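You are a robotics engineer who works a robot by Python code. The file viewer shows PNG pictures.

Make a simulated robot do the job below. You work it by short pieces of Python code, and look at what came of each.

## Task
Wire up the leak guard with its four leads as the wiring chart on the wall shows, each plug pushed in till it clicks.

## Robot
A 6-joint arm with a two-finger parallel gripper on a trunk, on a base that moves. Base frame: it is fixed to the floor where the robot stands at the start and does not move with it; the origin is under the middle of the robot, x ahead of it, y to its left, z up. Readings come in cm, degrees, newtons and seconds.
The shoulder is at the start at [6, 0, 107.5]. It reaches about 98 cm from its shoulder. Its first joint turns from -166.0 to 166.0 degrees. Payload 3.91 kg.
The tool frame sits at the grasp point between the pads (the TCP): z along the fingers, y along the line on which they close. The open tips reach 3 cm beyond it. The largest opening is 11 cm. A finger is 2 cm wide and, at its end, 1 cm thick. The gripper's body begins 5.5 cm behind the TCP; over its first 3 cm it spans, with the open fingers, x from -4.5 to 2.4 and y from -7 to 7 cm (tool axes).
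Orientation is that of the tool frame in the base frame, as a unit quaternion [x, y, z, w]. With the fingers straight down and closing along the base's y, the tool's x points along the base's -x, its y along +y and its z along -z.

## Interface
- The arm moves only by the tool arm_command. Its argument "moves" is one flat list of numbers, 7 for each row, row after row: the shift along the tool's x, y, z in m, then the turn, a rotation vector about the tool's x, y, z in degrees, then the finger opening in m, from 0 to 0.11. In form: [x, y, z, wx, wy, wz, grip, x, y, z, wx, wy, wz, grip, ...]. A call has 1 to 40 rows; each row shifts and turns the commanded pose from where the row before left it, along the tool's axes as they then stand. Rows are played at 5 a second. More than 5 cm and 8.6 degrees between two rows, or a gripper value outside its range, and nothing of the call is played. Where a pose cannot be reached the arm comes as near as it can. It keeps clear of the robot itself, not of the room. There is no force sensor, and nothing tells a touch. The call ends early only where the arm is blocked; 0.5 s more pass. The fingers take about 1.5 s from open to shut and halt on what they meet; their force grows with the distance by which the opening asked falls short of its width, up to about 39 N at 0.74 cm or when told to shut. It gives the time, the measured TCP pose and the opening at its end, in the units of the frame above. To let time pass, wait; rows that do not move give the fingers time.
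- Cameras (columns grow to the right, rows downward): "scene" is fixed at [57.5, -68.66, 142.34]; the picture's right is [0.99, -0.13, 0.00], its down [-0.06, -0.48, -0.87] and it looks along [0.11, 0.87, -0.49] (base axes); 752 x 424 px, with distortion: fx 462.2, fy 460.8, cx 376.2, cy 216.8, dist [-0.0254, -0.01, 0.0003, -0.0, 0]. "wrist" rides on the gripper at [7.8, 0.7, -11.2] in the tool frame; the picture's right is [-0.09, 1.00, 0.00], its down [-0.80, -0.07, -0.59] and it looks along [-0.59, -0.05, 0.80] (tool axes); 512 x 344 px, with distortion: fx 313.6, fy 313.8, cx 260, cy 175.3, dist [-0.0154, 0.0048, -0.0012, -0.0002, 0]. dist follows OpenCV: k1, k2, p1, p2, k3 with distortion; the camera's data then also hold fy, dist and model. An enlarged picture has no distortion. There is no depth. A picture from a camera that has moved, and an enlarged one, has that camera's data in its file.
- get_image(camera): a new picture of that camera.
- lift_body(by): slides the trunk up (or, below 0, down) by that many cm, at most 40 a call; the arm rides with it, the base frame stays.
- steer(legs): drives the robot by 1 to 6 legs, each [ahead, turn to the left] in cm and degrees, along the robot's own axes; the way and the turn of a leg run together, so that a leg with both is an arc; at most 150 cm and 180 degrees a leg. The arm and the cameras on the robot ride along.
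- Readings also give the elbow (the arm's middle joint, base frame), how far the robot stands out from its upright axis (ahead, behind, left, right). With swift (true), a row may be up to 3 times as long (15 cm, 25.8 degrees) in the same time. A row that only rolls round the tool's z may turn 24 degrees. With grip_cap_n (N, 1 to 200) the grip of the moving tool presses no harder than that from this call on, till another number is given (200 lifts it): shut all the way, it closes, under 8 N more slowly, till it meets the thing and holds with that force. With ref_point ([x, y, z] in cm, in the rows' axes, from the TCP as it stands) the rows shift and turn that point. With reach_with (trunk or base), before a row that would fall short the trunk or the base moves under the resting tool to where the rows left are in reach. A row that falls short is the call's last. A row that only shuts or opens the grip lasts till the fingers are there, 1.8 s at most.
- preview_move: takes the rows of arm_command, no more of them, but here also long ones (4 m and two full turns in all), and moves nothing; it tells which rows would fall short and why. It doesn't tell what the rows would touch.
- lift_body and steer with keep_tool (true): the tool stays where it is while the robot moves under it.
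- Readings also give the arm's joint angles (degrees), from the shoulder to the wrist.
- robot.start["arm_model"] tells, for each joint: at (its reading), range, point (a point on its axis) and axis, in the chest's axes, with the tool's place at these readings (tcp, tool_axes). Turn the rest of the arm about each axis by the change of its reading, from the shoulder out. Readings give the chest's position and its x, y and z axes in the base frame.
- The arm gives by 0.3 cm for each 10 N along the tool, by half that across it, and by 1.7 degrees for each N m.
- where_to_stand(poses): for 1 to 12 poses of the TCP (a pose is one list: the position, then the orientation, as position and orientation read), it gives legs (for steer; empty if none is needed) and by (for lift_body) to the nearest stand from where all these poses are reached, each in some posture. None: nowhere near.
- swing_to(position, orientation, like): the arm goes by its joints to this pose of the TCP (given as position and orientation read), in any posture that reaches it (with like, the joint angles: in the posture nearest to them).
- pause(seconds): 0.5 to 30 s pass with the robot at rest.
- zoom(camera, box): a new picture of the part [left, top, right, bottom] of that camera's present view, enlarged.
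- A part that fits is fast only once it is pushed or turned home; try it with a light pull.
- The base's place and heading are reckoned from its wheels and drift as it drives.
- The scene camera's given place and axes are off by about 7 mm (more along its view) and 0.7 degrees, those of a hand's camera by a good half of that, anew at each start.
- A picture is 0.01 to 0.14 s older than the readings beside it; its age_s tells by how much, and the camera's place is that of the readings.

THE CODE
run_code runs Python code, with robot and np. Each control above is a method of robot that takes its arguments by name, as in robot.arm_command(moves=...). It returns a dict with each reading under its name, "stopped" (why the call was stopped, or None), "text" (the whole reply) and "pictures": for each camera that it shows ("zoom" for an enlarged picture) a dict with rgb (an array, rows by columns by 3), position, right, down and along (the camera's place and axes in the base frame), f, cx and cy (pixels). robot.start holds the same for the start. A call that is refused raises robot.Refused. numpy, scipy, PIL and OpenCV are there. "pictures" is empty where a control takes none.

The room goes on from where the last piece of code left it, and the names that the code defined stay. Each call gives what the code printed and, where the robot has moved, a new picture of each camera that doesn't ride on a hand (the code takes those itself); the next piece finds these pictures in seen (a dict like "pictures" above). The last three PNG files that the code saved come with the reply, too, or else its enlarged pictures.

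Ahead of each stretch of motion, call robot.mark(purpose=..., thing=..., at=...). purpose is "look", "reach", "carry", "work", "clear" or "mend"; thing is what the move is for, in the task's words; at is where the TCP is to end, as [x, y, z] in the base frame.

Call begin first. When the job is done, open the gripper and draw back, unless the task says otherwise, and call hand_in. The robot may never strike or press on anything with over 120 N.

Request:
begin()

```text
The code runs in /workdir/runs/start0.
time_s: 0.0
position: [43.16, -4.84, 118.63]
orientation: [0.0, 1.0, 0.0, 0.001]
finger_gap: 11.01
joint angles: [7.5, -3.6, 0.0, 112.6, 0.0, 71.0, -7.5]
elbow: [7.31, -0.21, 147.64]
trunk travel left (down, up): [-50.0, 11.0]
robot x, y, heading: [-0.35, 0.02, 0.1]
stands out: [47.7, 26.0, 26.3, 26.3]
chest position: [0.05, 0.0, 107.5]
chest axes: [[1.0, 0.0, -0.0001], [0.0, 1.0, 0.0], [0.0001, 0.0, 1.0]]
at 0 s; pictures: scene
```

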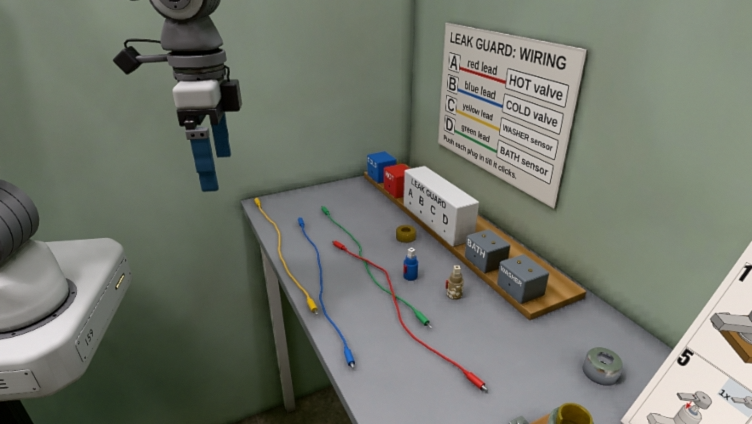

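```python
import json
from PIL import Image
print({k:v for k,v in robot.start.items() if k!='pictures'})
p=robot.start['pictures']['scene']
print({k:v for k,v in p.items() if k!='rgb'})
def save(pic,name):
    Image.fromarray(np.asarray(pic['rgb']).astype(np.uint8)).save(name)
r=robot.zoom(camera='scene',box=[420,10,610,220]); save(r['pictures']['zoom'],'z1.png')
print({k:v for k,v in r['pictures']['zoom'].items() if k!='rgb'}, r['pictures']['zoom']['rgb'].shape)
r=robot.zoom(camera='scene',box=[350,140,600,320]); save(r['pictures']['zoom'],'z2.png')
r=robot.get_image(camera='wrist'); save(r['pictures']['wrist'],'w.png')
print({k:v for k,v in r['pictures']['wrist'].items() if k!='rgb'})
```

```text
{'stopped': None, 'text': 'time_s: 0.0\nposition: [43.16, -4.84, 118.63]\norientation: [0.0, 1.0, 0.0, 0.001]\nfinger_gap: 11.01\njoint angles: [7.5, -3.6, 0.0, 112.6, 0.0, 71.0, -7.5]\nelbow: [7.31, -0.21, 147.64]\ntrunk travel left (down, up): [-50.0, 11.0]\nrobot x, y, heading: [-0.35, 0.02, 0.1]\nstands out: [47.7, 26.0, 26.3, 26.3]\nchest position: [0.05, 0.0, 107.5]\nchest axes: [[1.0, 0.0, -0.0001], [0.0, 1.0, 0.0], [0.0001, 0.0, 1.0]]', 'time_s': 0.0, 'position': [43.16, -4.84, 118.63], 'orientation': [0.0, 1.0, 0.0, 0.001], 'finger_gap': 11.01, 'joint angles': [7.5, -3.6, 0.0, 112.6, 0.0, 71.0, -7.5], 'elbow': [7.31, -0.21, 147.64], 'trunk travel left (down, up)': [-50.0, 11.0], 'robot x, y, heading': [-0.35, 0.02, 0.1], 'stands out': [47.7, 26.0, 26.3, 26.3], 'chest position': [0.05, 0.0, 107.5], 'chest axes': [[1.0, 0.0, -0.0001], [0.0, 1.0, 0.0], [0.0001, 0.0, 1.0]], 'arm_model': {'at': [7.52, -3.57, 0.0, 112.59, -0.01, 70.99, -7.5], 'range': [[-164.0, 164.0], [-84.0, 118.0], [0.0, 0.0], [2.0, 147.0], [-164.0, 164.0], [-115.0, 115.0], [-172.0, 172.0]], 'point': [[6.0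, 0.0, -15.98], [5.99, 0.0, 0.02], [5.25, 0.1, 11.99], [7.26, -0.17, 40.17], [19.58, -1.8, 39.89], [43.16, -4.91, 31.69], [43.16, -4.91, 24.69]], 'axis': [[0.0001, 0.0, -1.0], [0.1309, 0.9914, 0.0], [0.0, 0.0, 0.0], [0.1309, 0.9914, 0.0], [0.9373, -0.1237, -0.3258], [0.1308, 0.9914, -0.0002], [0.0, -0.0002, -1.0]], 'slides': [False, False, False, False, False, False, False], 'tcp': [43.16, -4.91, 11.19], 'tool_axes': [[-1.0, 0.0002, 0.0], [0.0002, 1.0, -0.0002], [0.0, -0.0002, -1.0]]}}
{'position': array([ 57.5 , -68.66, 142.34]), 'right': array([ 0.9919, -0.1271,  0.    ]), 'down': array([-0.0618, -0.4823, -0.8738]), 'along': array([ 0.1111,  0.8667, -0.4862]), 'f': 462.2, 'cx': 376.2, 'cy': 216.8, 'fy': 460.8, 'dist': array([-0.0254, -0.01  ,  0.0003, -0.    ,  0.    ]), 'model': 'radial', 'age_s': 0.096}
{'position': array([ 57.5 , -68.66, 142.34]), 'right': array([ 0.9919, -0.1271,  0.    ]), 'down': array([-0.0618, -0.4823, -0.8738]), 'along': array([ 0.1111,  0.8667, -0.4862]), 'f': 909.3, 'cx': 99.5, 'cy': 414.1, 'age_s': 0.096} (421, 752, 3)
{'position': array([ 35.45,  -4.14, 129.8 ]), 'right': array([0.0858, 0.9963, 0.0012]), 'down': array([ 0.8014, -0.0697,  0.5941]), 'along': array([ 0.592 , -0.05  , -0.8044]), 'f': 313.6, 'cx': 260.0, 'cy': 175.3, 'fy': 313.8, 'dist': array([-0.0154,  0.0048, -0.0012, -0.0002,  0.    ]), 'model': 'radial', 'age_s': 0.033}
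at 0 s; pictures: z1.png, z2.png, w.png
```

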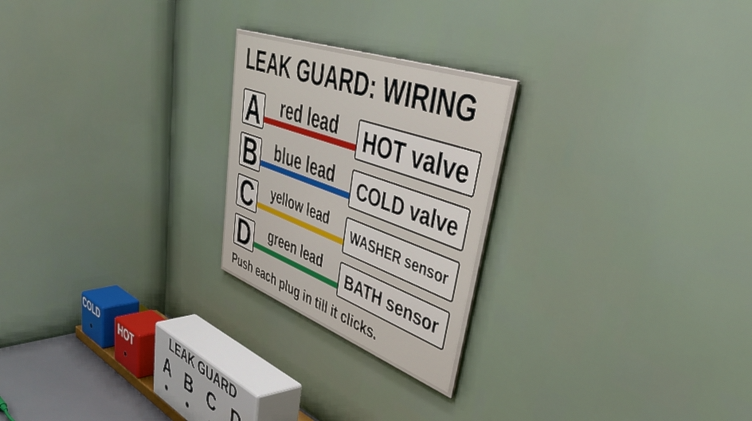

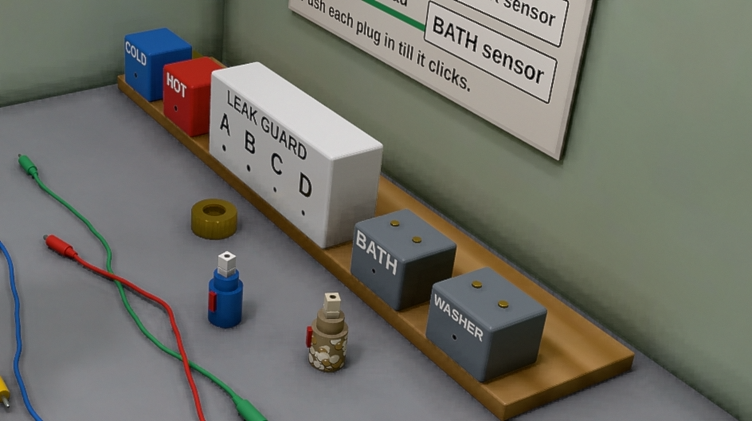

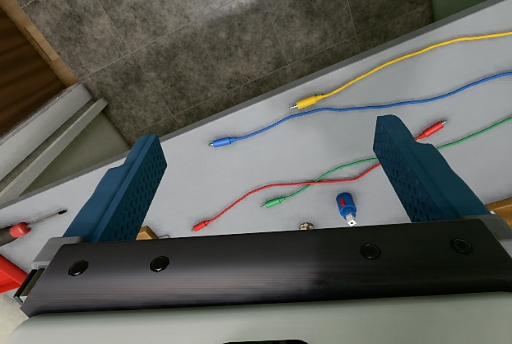

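```python
import cv2
Z={}
def zoom(cam,box,name):
    r=robot.zoom(camera=cam,box=box); p=r['pictures']['zoom']; Z[name]=p; save(p,name+'.png'); return p
zoom('scene',[230,180,400,330],'a')
zoom('scene',[300,280,520,410],'b')
zoom('scene',[355,140,485,250],'c')
```

```text
at 0 s; pictures: a.png, b.png, c.png
```

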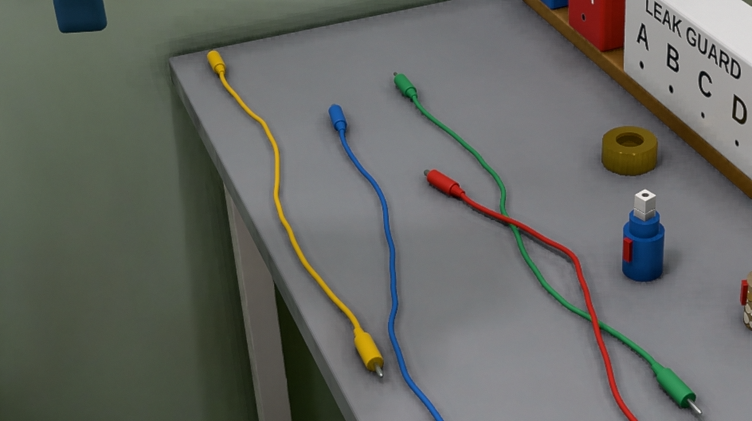

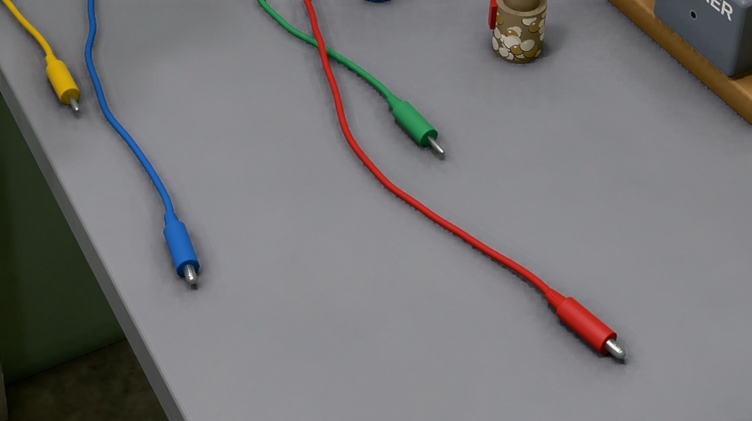

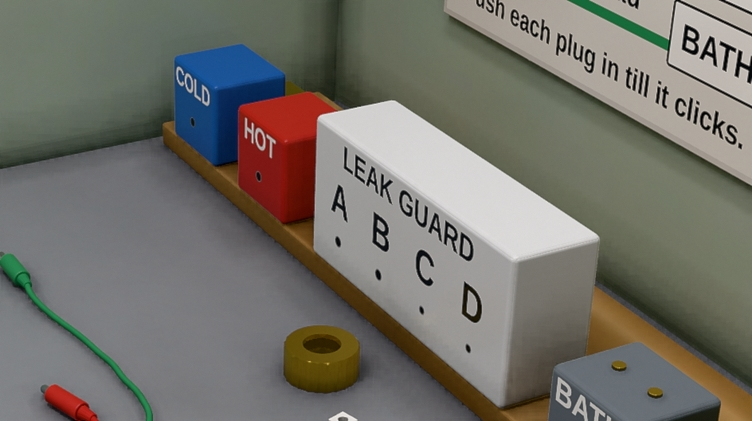

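```python
zoom('wrist',[180,120,330,240],'d')
zoom('wrist',[270,70,400,160],'e')
zoom('wrist',[300,100,470,240],'f')
for k in 'abcdef': print(k,Z[k]['f'],Z[k]['cx'],Z[k]['cy'],Z[k]['rgb'].shape)
```

```text
a 1286.8 547.0 103.1 (421, 752, 3)
b 1474.7 267.0 -202.4 (421, 752, 3)
c 1757.5 208.8 293.6 (421, 752, 3)
d 902.4 270.3 159.0 (346, 512, 3)
e 1201.3 -32.5 404.0 (346, 512, 3)
f 769.7 -52.8 185.3 (346, 512, 3)
at 0 s; pictures: d.png, e.png, f.png
```

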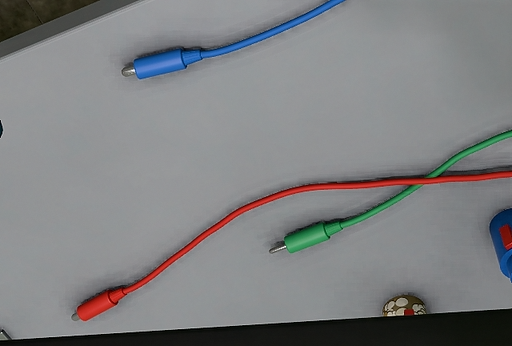

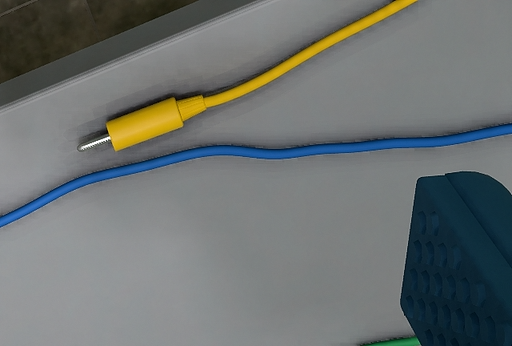

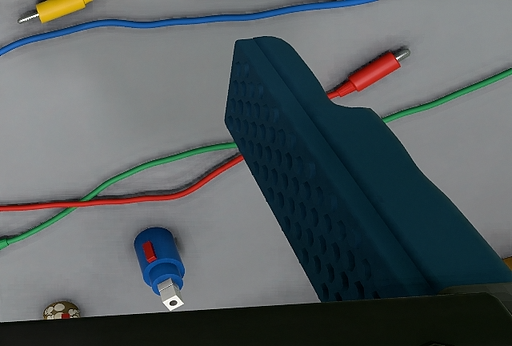

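```python
def ray(p,u,v):
    if 'dist' in p and p.get('dist') is not None:
        K=np.array([[p['f'],0,p['cx']],[0,p.get('fy',p['f']),p['cy']],[0,0,1]])
        xy=cv2.undistortPoints(np.array([[[u,v]]],float),K,np.array(p['dist'],float))[0,0]
    else: xy=[(u-p['cx'])/p['f'],(v-p['cy'])/p['f']]
    d=xy[0]*np.array(p['right'])+xy[1]*np.array(p['down'])+np.array(p['along'])
    return np.array(p['position'],float),d/np.linalg.norm(d)
def tri(rs):
    A=np.zeros((3,3));b=np.zeros(3)
    for o,d in rs:
        M=np.eye(3)-np.outer(d,d);A+=M;b+=M@o
    x=np.linalg.solve(A,b)
    return x,[round(float(np.linalg.norm(np.cross(x-o,d))),2) for o,d in rs]
def onz(p,u,v,z):
    o,d=ray(p,u,v);return o+d*(z-o[2])/d[2]
def proj(p,X):
    X=np.array(X,float)-p['position'];x,y,z=X@p['right'],X@p['down'],X@p['along']
    x/=z;y/=z
    if p.get('dist') is not None:
        k1,k2,p1,p2,k3=p['dist'];r2=x*x+y*y;s=1+k1*r2+k2*r2*r2
        x,y=x*s+2*p1*x*y+p2*(r2+2*x*x),y*s+p1*(r2+2*y*y)+2*p2*x*y
    return np.array([p['cx']+p['f']*x,p['cy']+p.get('fy',p['f'])*y])
np.set_printoptions(precision=2,suppress=True)
print('blue tip',tri([ray(Z['b'],193,284),ray(Z['d'],122,72)]))
print('red tip',tri([ray(Z['b'],623,357),ray(Z['d'],72,318)]))
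print('green tip',tri([ray(Z['b'],444,155),ray(Z['d'],269,251)]))
print('yellow tip',tri([ray(Z['b'],77,110),ray(Z['e'],78,149)]))
print('red tip2',tri([ray(Z['a'],425,173),ray(Z['f'],409,51)]))
print('cartridge top',tri([ray(Z['a'],645,194),ray(Z['f'],173,302)]))
```

```text
blue tip (array([ 61.03, -15.13,  84.73]), [0.56, 0.56])
red tip (array([ 80.93, -22.31,  84.72]), [0.4, 0.4])
green tip (array([75.57, -7.81, 84.92]), [0.42, 0.42])
yellow tip (array([55.45, -1.68, 85.19]), [0.6, 0.6])
red tip2 (array([59.36, 22.67, 85.66]), [0.57, 0.57])
cartridge top (array([74.66,  8.11, 91.52]), [0.3, 0.3])
at 0 s; pictures: none, as the robot has not moved
```

```python
zoom('scene',[455,220,595,325],'g')
zoom('scene',[355,145,425,205],'h')
zoom('scene',[395,160,485,255],'i')
S=robot.start['pictures']['scene']
for n,(u,v) in dict(tablecorner=(241,198),edge=(355,422),back=(362,177),wall=(670,349),boardfront_near=(530,319),boardback_near=(586,296),boardfront_far=(363,177),nut=(405,238),cart=(410,278),cart2=(454,297),cap=(603,375)).items():
    print(n,onz(S,u,v,84.4))
for n,(k,u,v) in dict(y1=('a',216,62),y2=('a',369,350),b1=('a',337,116),b2=('b',181,248),g1=('a',405,86),g2=('b',415,123),r1=('a',442,183),r2=('b',586,325)).items():
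    print(n,onz(Z[k],u,v,85.1))
```

```text
tablecorner [34.71 50.15 84.4 ]
edge [ 59.99 -25.29  84.4 ]
back [69.63 60.04 84.4 ]
wall [114.87 -18.26  84.4 ]
boardfront_near [93.99 -7.65 84.4 ]
boardback_near [107.83  -2.73  84.4 ]
boardfront_far [69.93 60.   84.4 ]
nut [76.22 23.42 84.4 ]
cart [74.38  7.65 84.4 ]
cart2 [81.78  0.42 84.4 ]
cap [100.19 -21.94  84.4 ]
y1 [39.76 45.6  85.1 ]
y2 [54.18  0.65 85.1 ]
b1 [51.56 33.41 85.1 ]
b2 [ 60.11 -13.42  85.1 ]
g1 [57.8  38.34 85.1 ]
g2 [74.11 -5.64 85.1 ]
r1 [60.29 21.06 85.1 ]
r2 [ 79.26 -20.88  85.1 ]
at 0 s; pictures: g.png, h.png, i.png
```

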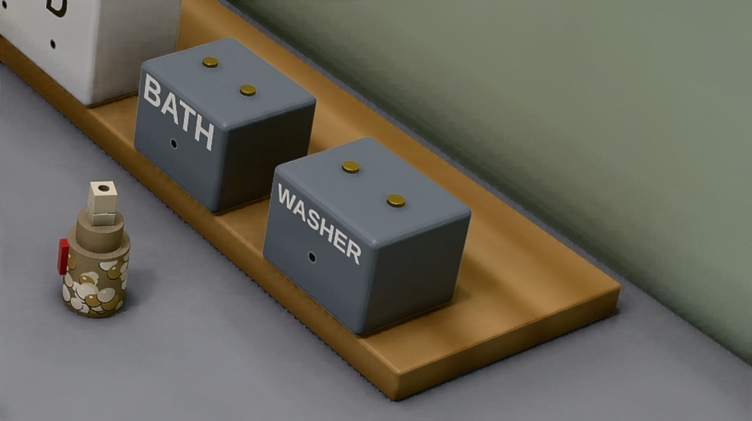

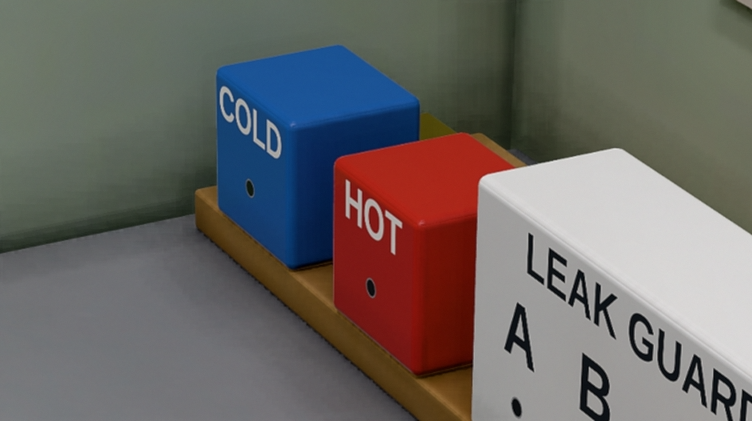

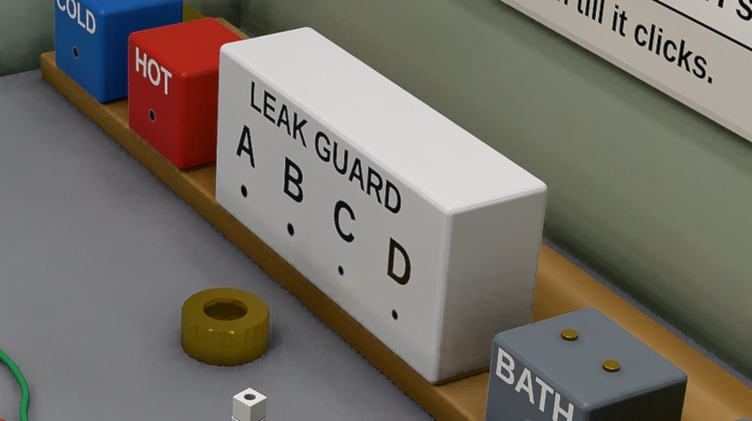

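```python
zoom('scene',[90,0,290,210],'j')
zoom('scene',[0,170,330,424],'k')
zoom('scene',[480,220,752,424],'l')
```

```text
at 0 s; pictures: j.png, k.png, l.png
```

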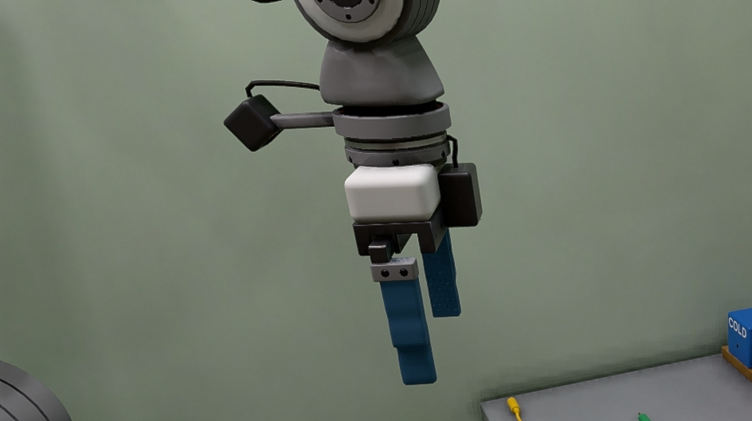

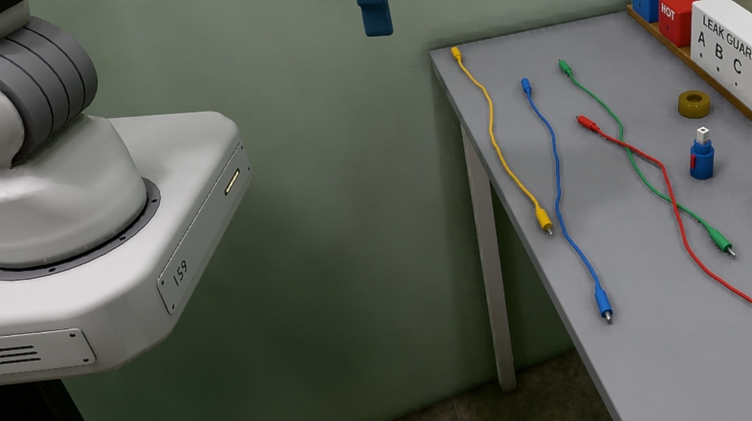

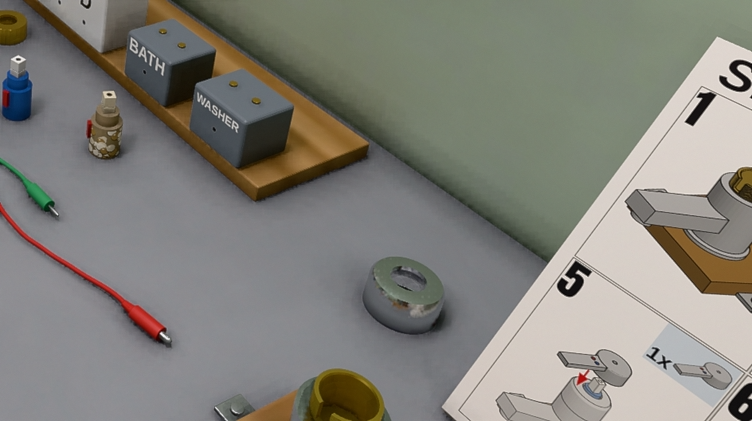

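```python
ZT=84.4
a=onz(Z['g'],399,400,ZT); b=onz(Z['h'],196,228,ZT); print(a,b, np.degrees(np.arctan2(-(b-a)[0],(b-a)[1])))
print('side', onz(Z['g'],617,310,ZT))
H=np.radians(19.5)
def frame(H):
    return np.array([np.cos(H),np.sin(H),0]),np.array([-np.sin(H),np.cos(H),0])
N,T=frame(H); UP=np.array([0,0,1.])
def nt(p): p=np.array(p,float); return np.array([p@N,p@T,p[2]])
def xyz(q): return q[0]*N+q[1]*T+q[2]*UP
def onn(p,u,v,n):
    o,d=ray(p,u,v); return o+d*(n-o@N)/(d@N)
print(nt(a),nt(b))
nb=nt(a)[0]
top=onn(Z['g'],399,374,nb); print('board top',nt(top))
zb=top[2]
for n_,(k,u,v) in dict(washer=('g',361,335),bath=('g',217,213),guard=('i',438,384),hot=('h',418,376),cold=('h',293,269)).items():
    print(n_,nt(onz(Z[k],u,v,zb)))
for n_,(k,u,v) in dict(washer=('g',312,257),bath=('g',174,143.5),D=('i',394.5,314.5),C=('i',341,270),B=('i',290.5,229),A=('i',244,190.5),hot=('h',371,287),cold=('h',250,188),guardtop=('i',447,211),hottop=('h',420,225),washtop=('g',376,245)).items():
    print(n_,nt(onn(Z[k],u,v,nb+1.0)))
def topview(p,name,z=ZT,n0=42,n1=104,t0=-55,t1=42,s=10):
    nn=np.arange(n1,n0,-1/s); tt=np.arange(t1,t0,-1/s)
    G=nn[:,None,None]*N+tt[None,:,None]*T+z*UP
    X=G-p['position']; zz=X@p['along']; x=X@p['right']/zz; y=X@p['down']/zz
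    if p.get('dist') is not None:
        k1,k2,p1,p2,k3=p['dist'];r2=x*x+y*y;sc=1+k1*r2+k2*r2*r2; x,y=x*sc,y*sc
    im=cv2.remap(np.asarray(p['rgb']).astype(np.uint8),(p['cx']+p['f']*x).astype(np.float32),(p['cy']+p.get('fy',p['f'])*y).astype(np.float32),cv2.INTER_CUBIC)
    for n_ in range(50,n1,10):
        cv2.line(im,(0,int((n1-n_)*s)),(im.shape[1],int((n1-n_)*s)),(255,255,255),1); cv2.putText(im,str(n_),(2,int((n1-n_)*s)-2),0,0.5,(255,255,0),1)
    for t_ in range(-50,t1,10):
        cv2.line(im,(int((t1-t_)*s),0),(int((t1-t_)*s),im.shape[0]),(255,255,255),1); cv2.putText(im,str(t_),(int((t1-t_)*s)+2,14),0,0.5,(255,255,0),1)
    Image.fromarray(im).save(name)
p=zoom('scene',[230,140,620,410],'ov')
topview(p,'top.png')
```

```text
[94.06 -7.99 84.4 ] [70.26 59.57 84.4 ] 19.402751857284937
side [107.47  -3.14  84.4 ]
[ 86.   -38.93  84.4 ] [86.12 32.7  84.4 ]
board top [ 86.   -38.63  85.73]
washer [ 86.35 -35.72  85.73]
bath [ 86.45 -24.86  85.73]
guard [ 86.56 -13.5   85.73]
hot [86.55 13.53 85.73]
cold [86.68 24.48 85.73]
washer [ 87.   -31.27  87.07]
bath [ 87.   -20.28  87.16]
D [87.   -8.74 87.21]
C [87.   -3.56 87.28]
B [87.    1.69 87.29]
A [87.    6.88 87.35]
hot [87.   18.28 87.45]
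cold [87.   29.13 87.51]
guardtop [ 87.   -12.34  95.09]
hottop [87.   14.44 91.68]
washtop [ 87.   -35.    90.32]
at 0 s; pictures: ov.png, top.png
```

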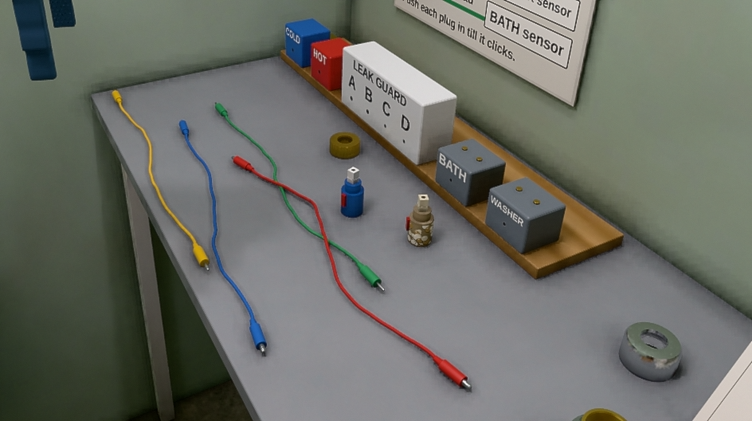

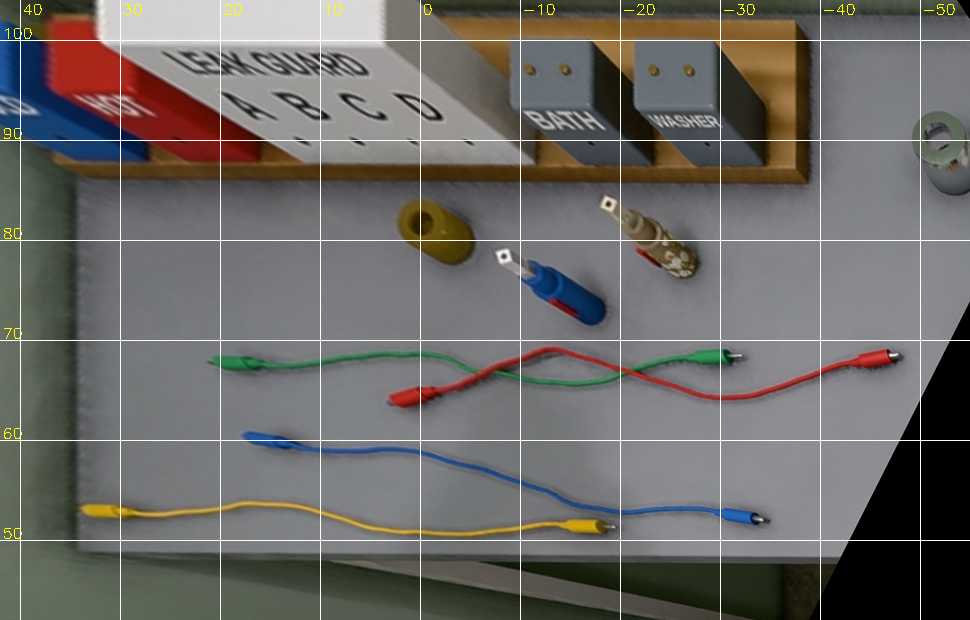

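```python
print('corner',nt(onn(S,410,100,102.5)), nt(onn(S,412,20,102.5)))
print('table back', nt(onz(S,670,349,ZT)))
p=zoom('scene',[385,215,475,305],'m')
zoom('wrist',[110,115,195,172],'fl')
zoom('wrist',[355,100,440,157],'fr')
print(robot.where_to_stand(poses=[list(xyz([84.5,28,90.3]))+[0,1,0,0],list(xyz([84.5,-32,90.3]))+[0,1,0,0]])['text'])
```

```text
corner [102.5   34.58 105.81] [102.5   34.99 128.18]
table back [102.18 -55.55  84.4 ]
legs: [[0.0, 18.4], [23.72, 0.0], [0.0, -18.4]]
by: 0.0
at 0 s; pictures: scene, m.png, fl.png, fr.png
```

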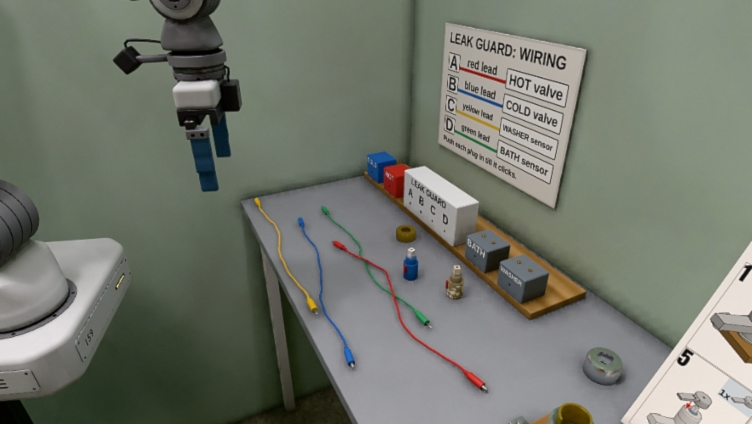

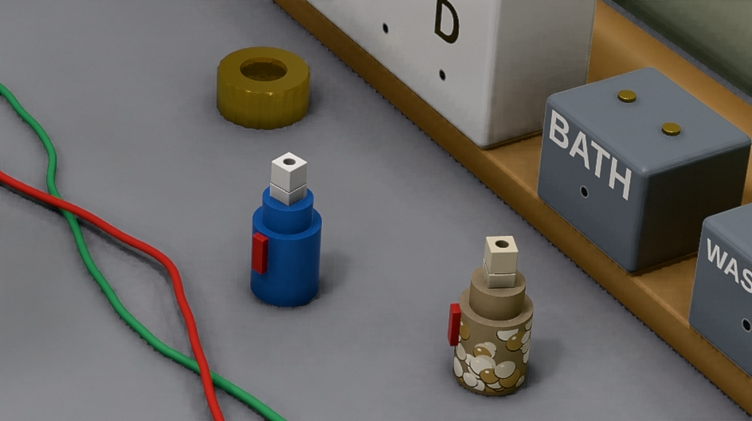

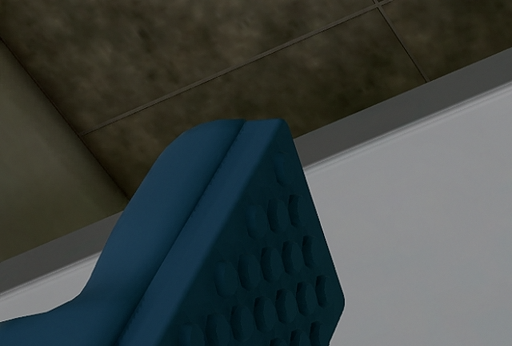

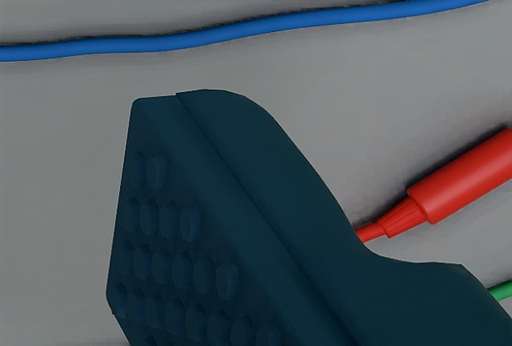

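```python
from scipy.spatial.transform import Rotation as Ro, Slerp
from scipy.optimize import least_squares
AM=robot.start['arm_model']
def fk(q):
    R=np.eye(3);p=np.zeros(3)
    for i in range(7):
        ax=np.array(AM['axis'][i]); 
        if np.linalg.norm(ax)<.5: continue
        Ri=Ro.from_rotvec(ax/np.linalg.norm(ax)*np.radians(q[i]-AM['at'][i])).as_matrix(); c=np.array(AM['point'][i])
        p=p+R@(c-Ri@c); R=R@Ri
    return R@np.array(AM['tcp'])+p, R@np.array(AM['tool_axes']).T
def toolR(yaw,tilt,roll=0):
    # yaw: heading of the plug's pin from +n (deg); tilt: fingers lean toward the pin; roll: about the pin's axis
    f=np.cos(np.radians(yaw))*N+np.sin(np.radians(yaw))*T; l=np.cross(UP,f); th=np.radians(tilt)
    z=np.sin(th)*f-np.cos(th)*UP; x=-np.cos(th)*f-np.sin(th)*UP
    R=np.array([x,np.cross(z,x),z]).T
    return Ro.from_rotvec(f*np.radians(roll)).as_matrix()@R
def ik(P,R,chest,Rc,q0=(0,30,0,80,0,60,0)):
    Pl=Rc.T@(P-chest);Rl=Rc.T@R
    def f(x):
        p,r=fk([x[0],x[1],0,*x[2:]]); return np.r_[p-Pl,20*Ro.from_matrix(r@Rl.T).as_rotvec()]
    s=least_squares(f,[q0[0],q0[1],*q0[3:]]); return s.x,np.abs(s.fun).max()
Rc=np.array([N,T,UP]).T; chest=xyz([14.5,-2.5,107.5])
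for nme,(n_,t_,z_,yaw,roll) in dict(g1=(67.7,17.5,87.5,90,0),g2=(68,-29,87.5,-90,0),r2=(68,-45.5,87.5,-90,0),y2=(51.4,-16,87.5,-90,0),b2=(52.3,-32,87.5,-90,0),cold=(84.5,27.5,90.3,0,15),wash=(84.5,-32,90.3,0,0),C=(84.5,-4,90.3,0,0),hi=(62,-34,112,-30,0)).items():
    print(nme,ik(xyz([n_,t_,z_]),toolR(yaw,13,roll),chest,Rc))
print(toolR(0,0,15)[:,2]@T)
# fingertips in the tool frame as the hand camera sees them
P0=np.array(robot.start['position']);R0=Ro.from_quat(robot.start['orientation']).as_matrix()
for k,pts,y in (('fl',[(287,120),(346,303)],-5.5),('fr',[(133,98),(106,300)],5.5)):
    for u,v in pts:
        o,d=ray(Z[k],u,v);o=R0.T@(o-P0);d=R0.T@d; print(k,o+d*(y-o[1])/d[1])
print('nut',nt(onz(Z['m'],265,127,ZT)),nt(onz(Z['m'],264,66,86.4)))
```

```text
g1 (array([-18.06,  37.17, 111.48,  25.55,  29.74, -94.04]), np.float64(1.3145040611561853e-13))
g2 (array([ 24.74,  39.56, 106.24, -23.5 ,  30.83,  85.17]), np.float64(8.668621376273222e-13))
r2 (array([ 38.94,  48.47,  87.02, -16.73,  37.46,  63.75]), np.float64(8.198830118808053e-11))
y2 (array([ 16.04,  23.99, 142.29, -51.7 ,  16.  , 124.17]), np.float64(5.272227099339943e-12))
b2 (array([ 38.04,  29.68, 128.43, -37.05,  17.11,  87.05]), np.float64(1.7763568394002505e-14))
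cold (array([-22.69,  50.57,  78.56,  15.18,  33.87,  13.04]), np.float64(1.7337242752546445e-12))
wash (array([ 26.41,  52.62,  73.09,   8.45,  42.93, -32.03]), np.float64(2.063416104647331e-11))
C (array([ 1.45, 44.  , 90.8 ,  0.61, 32.21, -1.92]), np.float64(5.60757484890928e-09))
hi (array([ 37.89,  13.36, 103.9 ,   2.31,  49.89,  -9.18]), np.float64(1.1388095390504757e-08))
0.25881904510252074
fl [-0.06 -5.5   3.73]
fl [-2.08 -5.5   3.75]
fr [0.97 5.5  1.9 ]
fr [-0.8   5.5   1.84]
nut [78.98 -5.14 84.4 ] [80.21 -2.79 86.4 ]
at 0 s; pictures: none, as the robot has not moved
```

```python
robot.mark(purpose='reach',thing='green lead',at=[55.0,12.1,118.6])
r=robot.steer(legs=[[13,19.4]]); print(r['text'])
ST=r
V={}
def shot(cam,name,box=None,sv=True):
    r=robot.zoom(camera=cam,box=[float(b) for b in box]) if box is not None else robot.get_image(camera=cam)
    p=dict(r['pictures']['zoom' if box is not None else cam])
    p['cam']=cam
    src=r if 'position' in r else ST
    p['P']=np.array(src['position'],float); p['R']=Ro.from_quat(src['orientation']).as_matrix()
    V[name]=p
    if sv: save(p,name+'.png')
    return p
p=shot('wrist','w1')
print(robot.get_image(camera='wrist')['text'])
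```

```text
time_s: 1.9
position: [55.14, 10.93, 118.59]
orientation: [-0.17, 0.986, 0.0, 0.0]
finger_gap: 11.01
joint angles: [7.5, -3.6, 0.0, 112.6, 0.0, 71.0, -7.5]
elbow: [19.54, 3.28, 147.87]
trunk travel left (down, up): [-50.0, 11.0]
robot x, y, heading: [12.96, 1.4, 19.3]
stands out: [47.6, 26.0, 26.3, 26.3]
chest position: [12.93, 1.27, 107.42]
chest axes: [[0.9426, 0.3338, 0.0001], [-0.3338, 0.9426, -0.0002], [-0.0002, 0.0001, 1.0]]
taken
at 2 s; pictures: scene, w1.png
```

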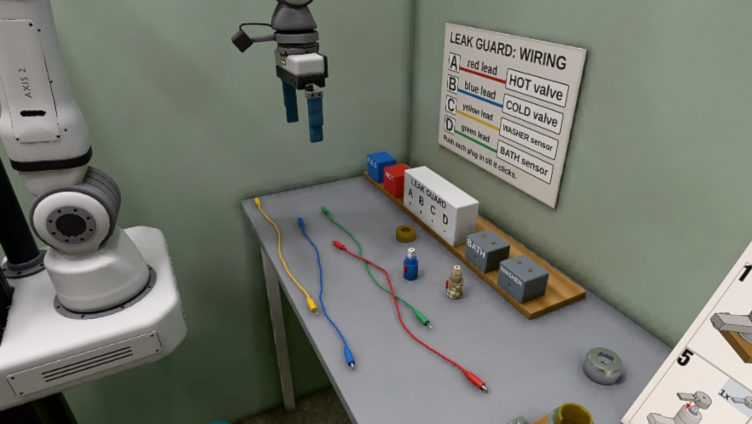

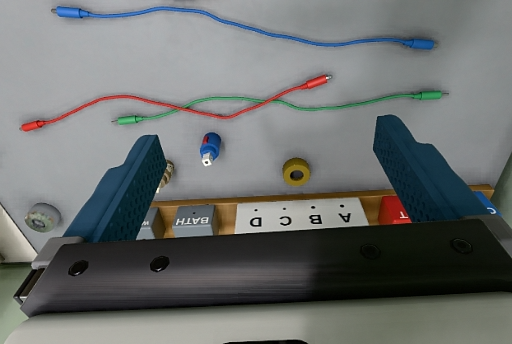

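```python
shot('wrist','w1_guard',[235,170,365,257])
shot('wrist','w1_g1',[385,65,470,122])
shot('wrist','w1_bath',[160,150,270,224])
for k in ('w1_guard','w1_g1','w1_bath'): print(V[k]['f'],V[k]['position'],V[k]['R'].T@(V[k]['position']-V[k]['P']))
```

```text
1231.9 [ 47.59   9.16 129.93] [  7.71   0.86 -11.34]
1863.2 [ 47.59   9.16 129.93] [  7.71   0.86 -11.34]
1457.1 [ 47.59   9.16 129.93] [  7.71   0.86 -11.34]
at 2 s; pictures: w1_guard.png, w1_g1.png, w1_bath.png
```

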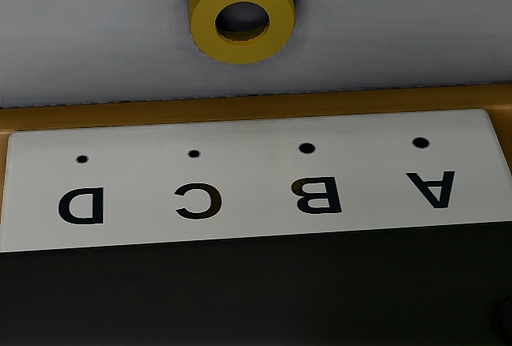

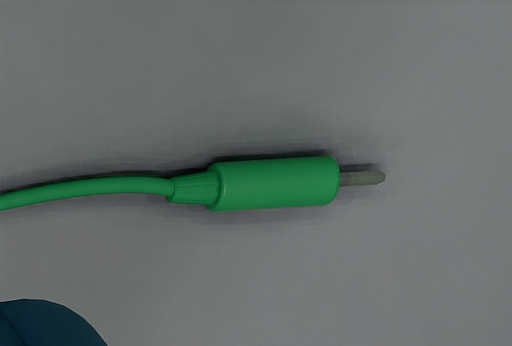

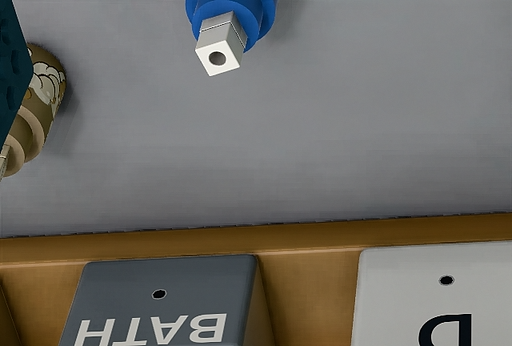

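```python
r=robot.zoom(camera='wrist',box=[285,55,370,112]); print({k:v for k,v in r.items() if k!='pictures'}); print({k:v for k,v in r['pictures']['zoom'].items() if k!='rgb'})
np.set_printoptions(precision=3,suppress=True)
for k in ('position','right','down','along'): print(k,repr(V['w1'][k]), V['w1']['R'].T@V['w1'][k])
def blob(p,u,v,r=14,dark=True,show=False):
    g=np.asarray(p['rgb']).astype(float).max(2); u=int(round(u));v=int(round(v))
    w=g[v-r:v+r+1,u-r:u+r+1]; ring=np.r_[w[0],w[-1],w[:,0],w[:,-1]]; bg=np.median(ring); lo=w[r-2:r+3,r-2:r+3].min()
    m=(w<lo+0.5*(bg-lo)).astype(np.uint8); n,lab=cv2.connectedComponents(m); 
    yy,xx=np.mgrid[-r:r+1,-r:r+1]; d=np.where(m>0,xx**2+yy**2,1e9); l=lab.flat[d.argmin()]
    mm=cv2.dilate((lab==l).astype(np.uint8),np.ones((3,3)))>0
    wt=np.clip((bg-w)/(bg-lo),0,1)*mm
    return np.array([u+(wt*xx).sum()/wt.sum(),v+(wt*yy).sum()/wt.sum()]),wt.sum()
shot('scene','s_guard',[375,170,500,240],sv=False)
OBS=[]
sg=V['s_guard']
for nme,wuv,suv in (('D',(82,159),(394.5,314.5)),('C',(194,154),(341,270)),('B',(307,148),(290.5,229)),('A',(421,143),(244,190.5))):
    a,_=blob(V['w1_guard'],*wuv); b,_=blob(Z['i'],*suv,r=10)
    X,e=tri([ray(V['w1_guard'],*a),ray(Z['i'],*b)]); print(nme,a,b,nt(X),e)
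    OBS+= [(nme,V['w1_guard'],a),(nme,Z['i'],b)]
a,_=blob(V['w1_bath'],159,294,r=10); b,_=blob(Z['m'],584,191,r=9)
X,e=tri([ray(V['w1_bath'],*a),ray(Z['m'],*b)]); print('bath',a,b,nt(X),e); OBS+=[('BATH',V['w1_bath'],a),('BATH',Z['m'],b)]
a,_=blob(V['w1_bath'],217,58,r=11); b,_=blob(Z['m'],289,161,r=7)
X,e=tri([ray(V['w1_bath'],*a),ray(Z['m'],*b)]); print('cart',a,b,nt(X),e); OBS+=[('cart',V['w1_bath'],a),('cart',Z['m'],b)]
print('g1',nt(tri([ray(V['w1_g1'],277,183),ray(Z['a'],404,85)])[0]))
```

```text
{'stopped': None, 'text': '6.00 times; it has an f, cx and cy of its own', '6.00 times; it has an f, cx and cy of its own': ''}
{'position': array([ 47.59,   9.16, 129.93]), 'right': array([-0.25,  0.97,  0.  ]), 'down': array([0.78, 0.2 , 0.59]), 'along': array([ 0.58,  0.15, -0.8 ]), 'f': 1881.3, 'cx': -150.1, 'cy': 723.8, 'age_s': 0.015}
position array([ 47.59,   9.16, 129.93]) [ -47.91    -7.305 -129.93 ]
right array([-0.248,  0.969,  0.001]) [-0.09   0.996 -0.001]
down array([0.779, 0.199, 0.594]) [-0.801 -0.073 -0.594]
along array([ 0.576,  0.148, -0.804]) [-0.592 -0.053  0.804]
D [ 81.68  158.822] [394.286 314.394] [ 85.199 -11.31   89.207] [0.16, 0.16]
C [193.594 153.422] [340.394 270.073] [85.191 -6.319 89.301] [0.19, 0.19]
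B [306.566 147.849] [290.17  228.937] [85.17  -1.345 89.398] [0.22, 0.22]
A [420.436 142.364] [243.593 190.671] [85.154  3.604 89.498] [0.26, 0.26]
bath [158.743 293.826] [583.842 191.411] [ 85.199 -22.356  89.031] [0.08, 0.08]
cart [216.638  57.892] [288.64  161.304] [ 72.963 -17.421  91.413] [0.18, 0.18]
g1 [67.558 16.457 85.595]
at 2 s; pictures: 030_zoom.png, 031_zoom.png
```

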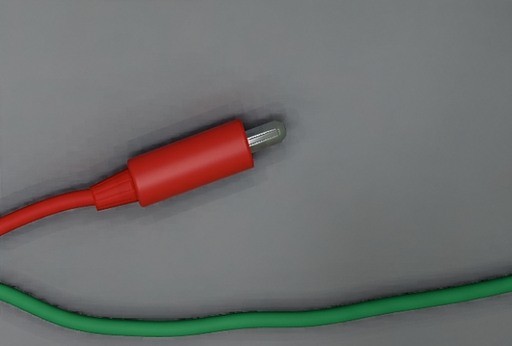

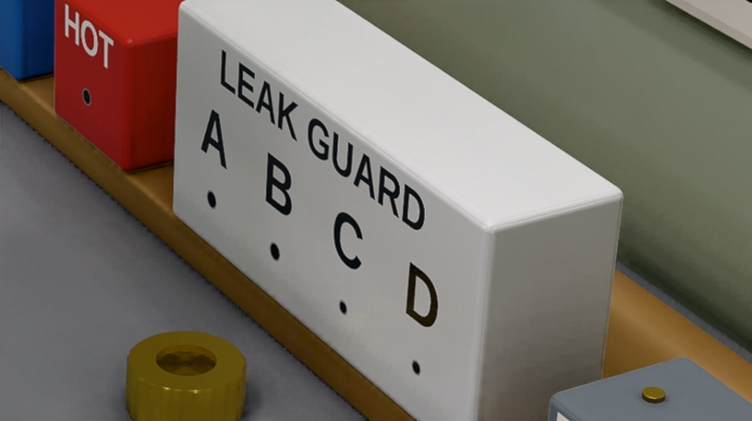

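```python
from scipy.interpolate import PchipInterpolator, CubicSpline
GZ=2.65; TILT=8.
def pose(q):
    R=toolR(q[3],q[4],q[5]); return xyz(q[:3])-GZ*R[:,2],R
def unpose(P,R,grip):
    G=nt(P+GZ*R[:,2])
    s=least_squares(lambda a:Ro.from_matrix(toolR(*a)@R.T).as_rotvec(),[np.degrees(np.arctan2(-R[:,0]@T,-R[:,0]@N)),0,0])
    return np.r_[G,s.x,grip]
def rdq(r): return unpose(np.array(r['position'],float),Ro.from_quat(r['orientation']).as_matrix(),r['finger_gap'])
Q=rdq(ST); Q[6]=11.; Q[:3]+=np.array([0,0.05,0.05]); print(Q)
def plan(q0,wps,v=4.0,w=7.5,acc=1.3,vend=None):
    W=np.array([q0]+[np.array(x,float) for x in wps])
    d=np.maximum(np.linalg.norm(np.diff(W[:,:3],axis=0),axis=1),np.linalg.norm(np.diff(W[:,3:6],axis=0),axis=1)*v/w); d=np.maximum(d,1e-3)
    s=np.r_[0,np.cumsum(d)]; f=PchipInterpolator(s,W,axis=0)
    ss=np.linspace(0,s[-1],600); X=f(ss); PP=[pose(x) for x in X]
    dp=np.array([np.linalg.norm(PP[i+1][0]-PP[i][0]) for i in range(599)])
    dr=np.degrees((Ro.from_matrix([p[1] for p in PP[1:]])*Ro.from_matrix([p[1] for p in PP[:-1]]).inv()).magnitude())
    dl=np.maximum(np.maximum(dp,dr*v/w),1e-7); L=np.r_[0,np.cumsum(dl)]; Lm=(L[1:]+L[:-1])/2
    vv=np.minimum(v,np.minimum(np.sqrt(2*acc*Lm),np.sqrt(2*(vend or acc)*(L[-1]-Lm))))
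    tt=np.r_[0,np.cumsum(dl/vv)]; n=max(1,int(np.ceil(tt[-1])))
    return f(np.interp(np.linspace(0,tt[-1],n+1)[1:],tt,ss))
def rows(q0,qs):
    out=[];P,R=pose(q0)
    for q in qs:
        P2,R2=pose(q); out+=list(R.T@(P2-P)/100)+list(np.degrees(Ro.from_matrix(R.T@R2).as_rotvec()))+[float(np.clip(q[6]/100,0,0.11))]; P,R=P2,R2
    return [float(x) for x in out]
LOG=[]
def play(qs,**kw):
    global Q,ST
    qs=np.array(qs)
    for i in range(0,len(qs),40):
        r=robot.arm_command(moves=rows(Q,qs[i:i+40]),**kw); ST=r; Q=qs[i:i+40][-1].copy()
        m=rdq(r); LOG.append((Q.copy(),m))
        print('t',r['time_s'],'rows',len(qs[i:i+40]),'cmd',np.round(Q,2),'meas-cmd',np.round(m[:6]-Q[:6],2),'gap',m[6],'stopped',r['stopped'])
        if r['stopped']: print(r['text']); break
    return r
def go(wps,purpose=None,thing=None,**kw):
    qs=plan(Q,wps,**kw)
    if purpose: robot.mark(purpose=purpose,thing=thing,at=[round(float(x),2) for x in pose(qs[-1])[0]])
    return play(qs)
def shot(cam,name,box=None,sv=True):
    r=robot.zoom(camera=cam,box=[float(b) for b in box]) if box is not None else robot.get_image(camera=cam)
    p=dict(r['pictures']['zoom' if box is not None else cam]); p['cam']=cam; p['q']=Q.copy(); p['m']=rdq(ST); p['stop']=len(LOG)
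    p['P']=np.array(ST['position'],float); p['R']=Ro.from_quat(ST['orientation']).as_matrix()
    V[name]=p
    if sv: save(p,name+'.png')
    return p
for k in V: V[k]['q']=Q.copy(); V[k]['m']=rdq(ST); V[k]['stop']=0
V['w1_r1']=dict(V['w1_g1'],**r['pictures']['zoom'])
shot('wrist','w1_b1',[380,15,465,72],sv=False); shot('wrist','w1_g2',[85,92,170,149],sv=False); shot('wrist','w1_r2',[0,97,85,154],sv=False); shot('wrist','w1_b2',[30,0,115,57],sv=False)
shot('wrist','w1_fl',[110,115,195,172],sv=False); shot('wrist','w1_fr',[355,100,440,157],sv=False)
wp=[[62.5,6,101,40,5,0,7]]
print(robot.preview_move(moves=rows(Q,plan(Q,wp)))['text'])
go(wp,'reach','green lead')
shot('wrist','w2')
```

```text
[ 55.626  -8.053 115.99    0.065   0.      0.     11.   ]
every row is in reach
t 4.7 rows 9 cmd [ 62.5   6.  101.   40.    5.    0.    7. ] meas-cmd [ 0.09  0.09 -0.02  0.03 -0.04 -0.33] gap 6.99 stopped None
at 5 s; pictures: scene, w2.png
```

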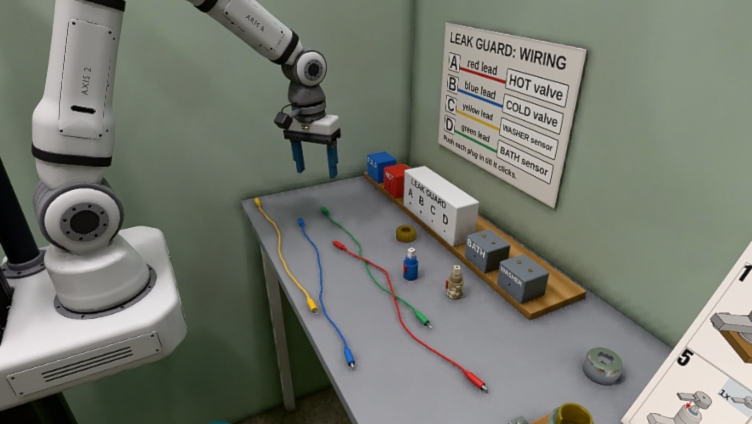

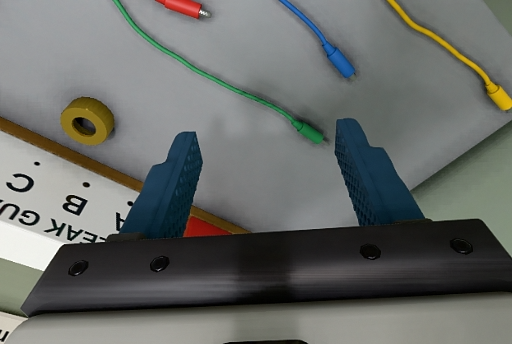

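```python
shot('wrist','w2_guard',[15,145,150,235])
shot('wrist','w2_g1',[270,102,355,159])
shot('wrist','w2_r1',[140,0,225,57],sv=False)
shot('wrist','w2_b1',[297,35,382,92],sv=False)
shot('wrist','w2_y1',[427,62,512,119],sv=False)
shot('wrist','w2_fl',[150,120,235,177+10],sv=False); shot('wrist','w2_fr',[305,108,390,165+10],sv=False)
def sheet(names,fn,cols=2):
    ims=[np.asarray(V[k]['rgb'] if k in V else Z[k]['rgb']).astype(np.uint8) for k in names]
    h=max(i.shape[0] for i in ims);w=max(i.shape[1] for i in ims); rws=(len(ims)+cols-1)//cols
    o=np.zeros((h*rws,w*cols,3),np.uint8)
    for i,im in enumerate(ims): o[i//cols*h:i//cols*h+im.shape[0],i%cols*w:i%cols*w+im.shape[1]]=im
    Image.fromarray(o).save(fn)
sheet(['w2_r1','w2_b1','w2_y1','w1_b1','w2_fl','w2_fr'],'sh.png')
p=V['w2']; print(p['R'].T@(p['position']-p['P']), [p['R'].T@p[k] for k in ('right','down','along')]); print(ST['text'])
```

```text
[  7.79    0.565 -11.099] [array([-0.087,  0.996,  0.   ]), array([-0.802, -0.07 , -0.593]), array([-0.591, -0.052,  0.805])]
time_s: 4.7
position: [56.84, 26.44, 103.62]
orientation: [-0.496, 0.867, 0.019, 0.039]
finger_gap: 6.99
joint angles: [-10.7, 13.4, 0.0, 117.9, 3.0, 44.4, -31.4]
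elbow: [29.84, 9.41, 145.46]
joints allow a turn about the tool's z of: [200.0, -140.0]
trunk travel left (down, up): [-50.0, 11.0]
robot x, y, heading: [12.95, 1.39, 19.3]
stands out: [54.9, 26.0, 26.3, 26.3]
chest position: [12.95, 1.26, 107.42]
chest axes: [[0.9426, 0.3338, -0.0001], [-0.3338, 0.9426, 0.0], [0.0001, 0.0001, 1.0]]
at 5 s; pictures: w2_guard.png, w2_g1.png, sh.png
```

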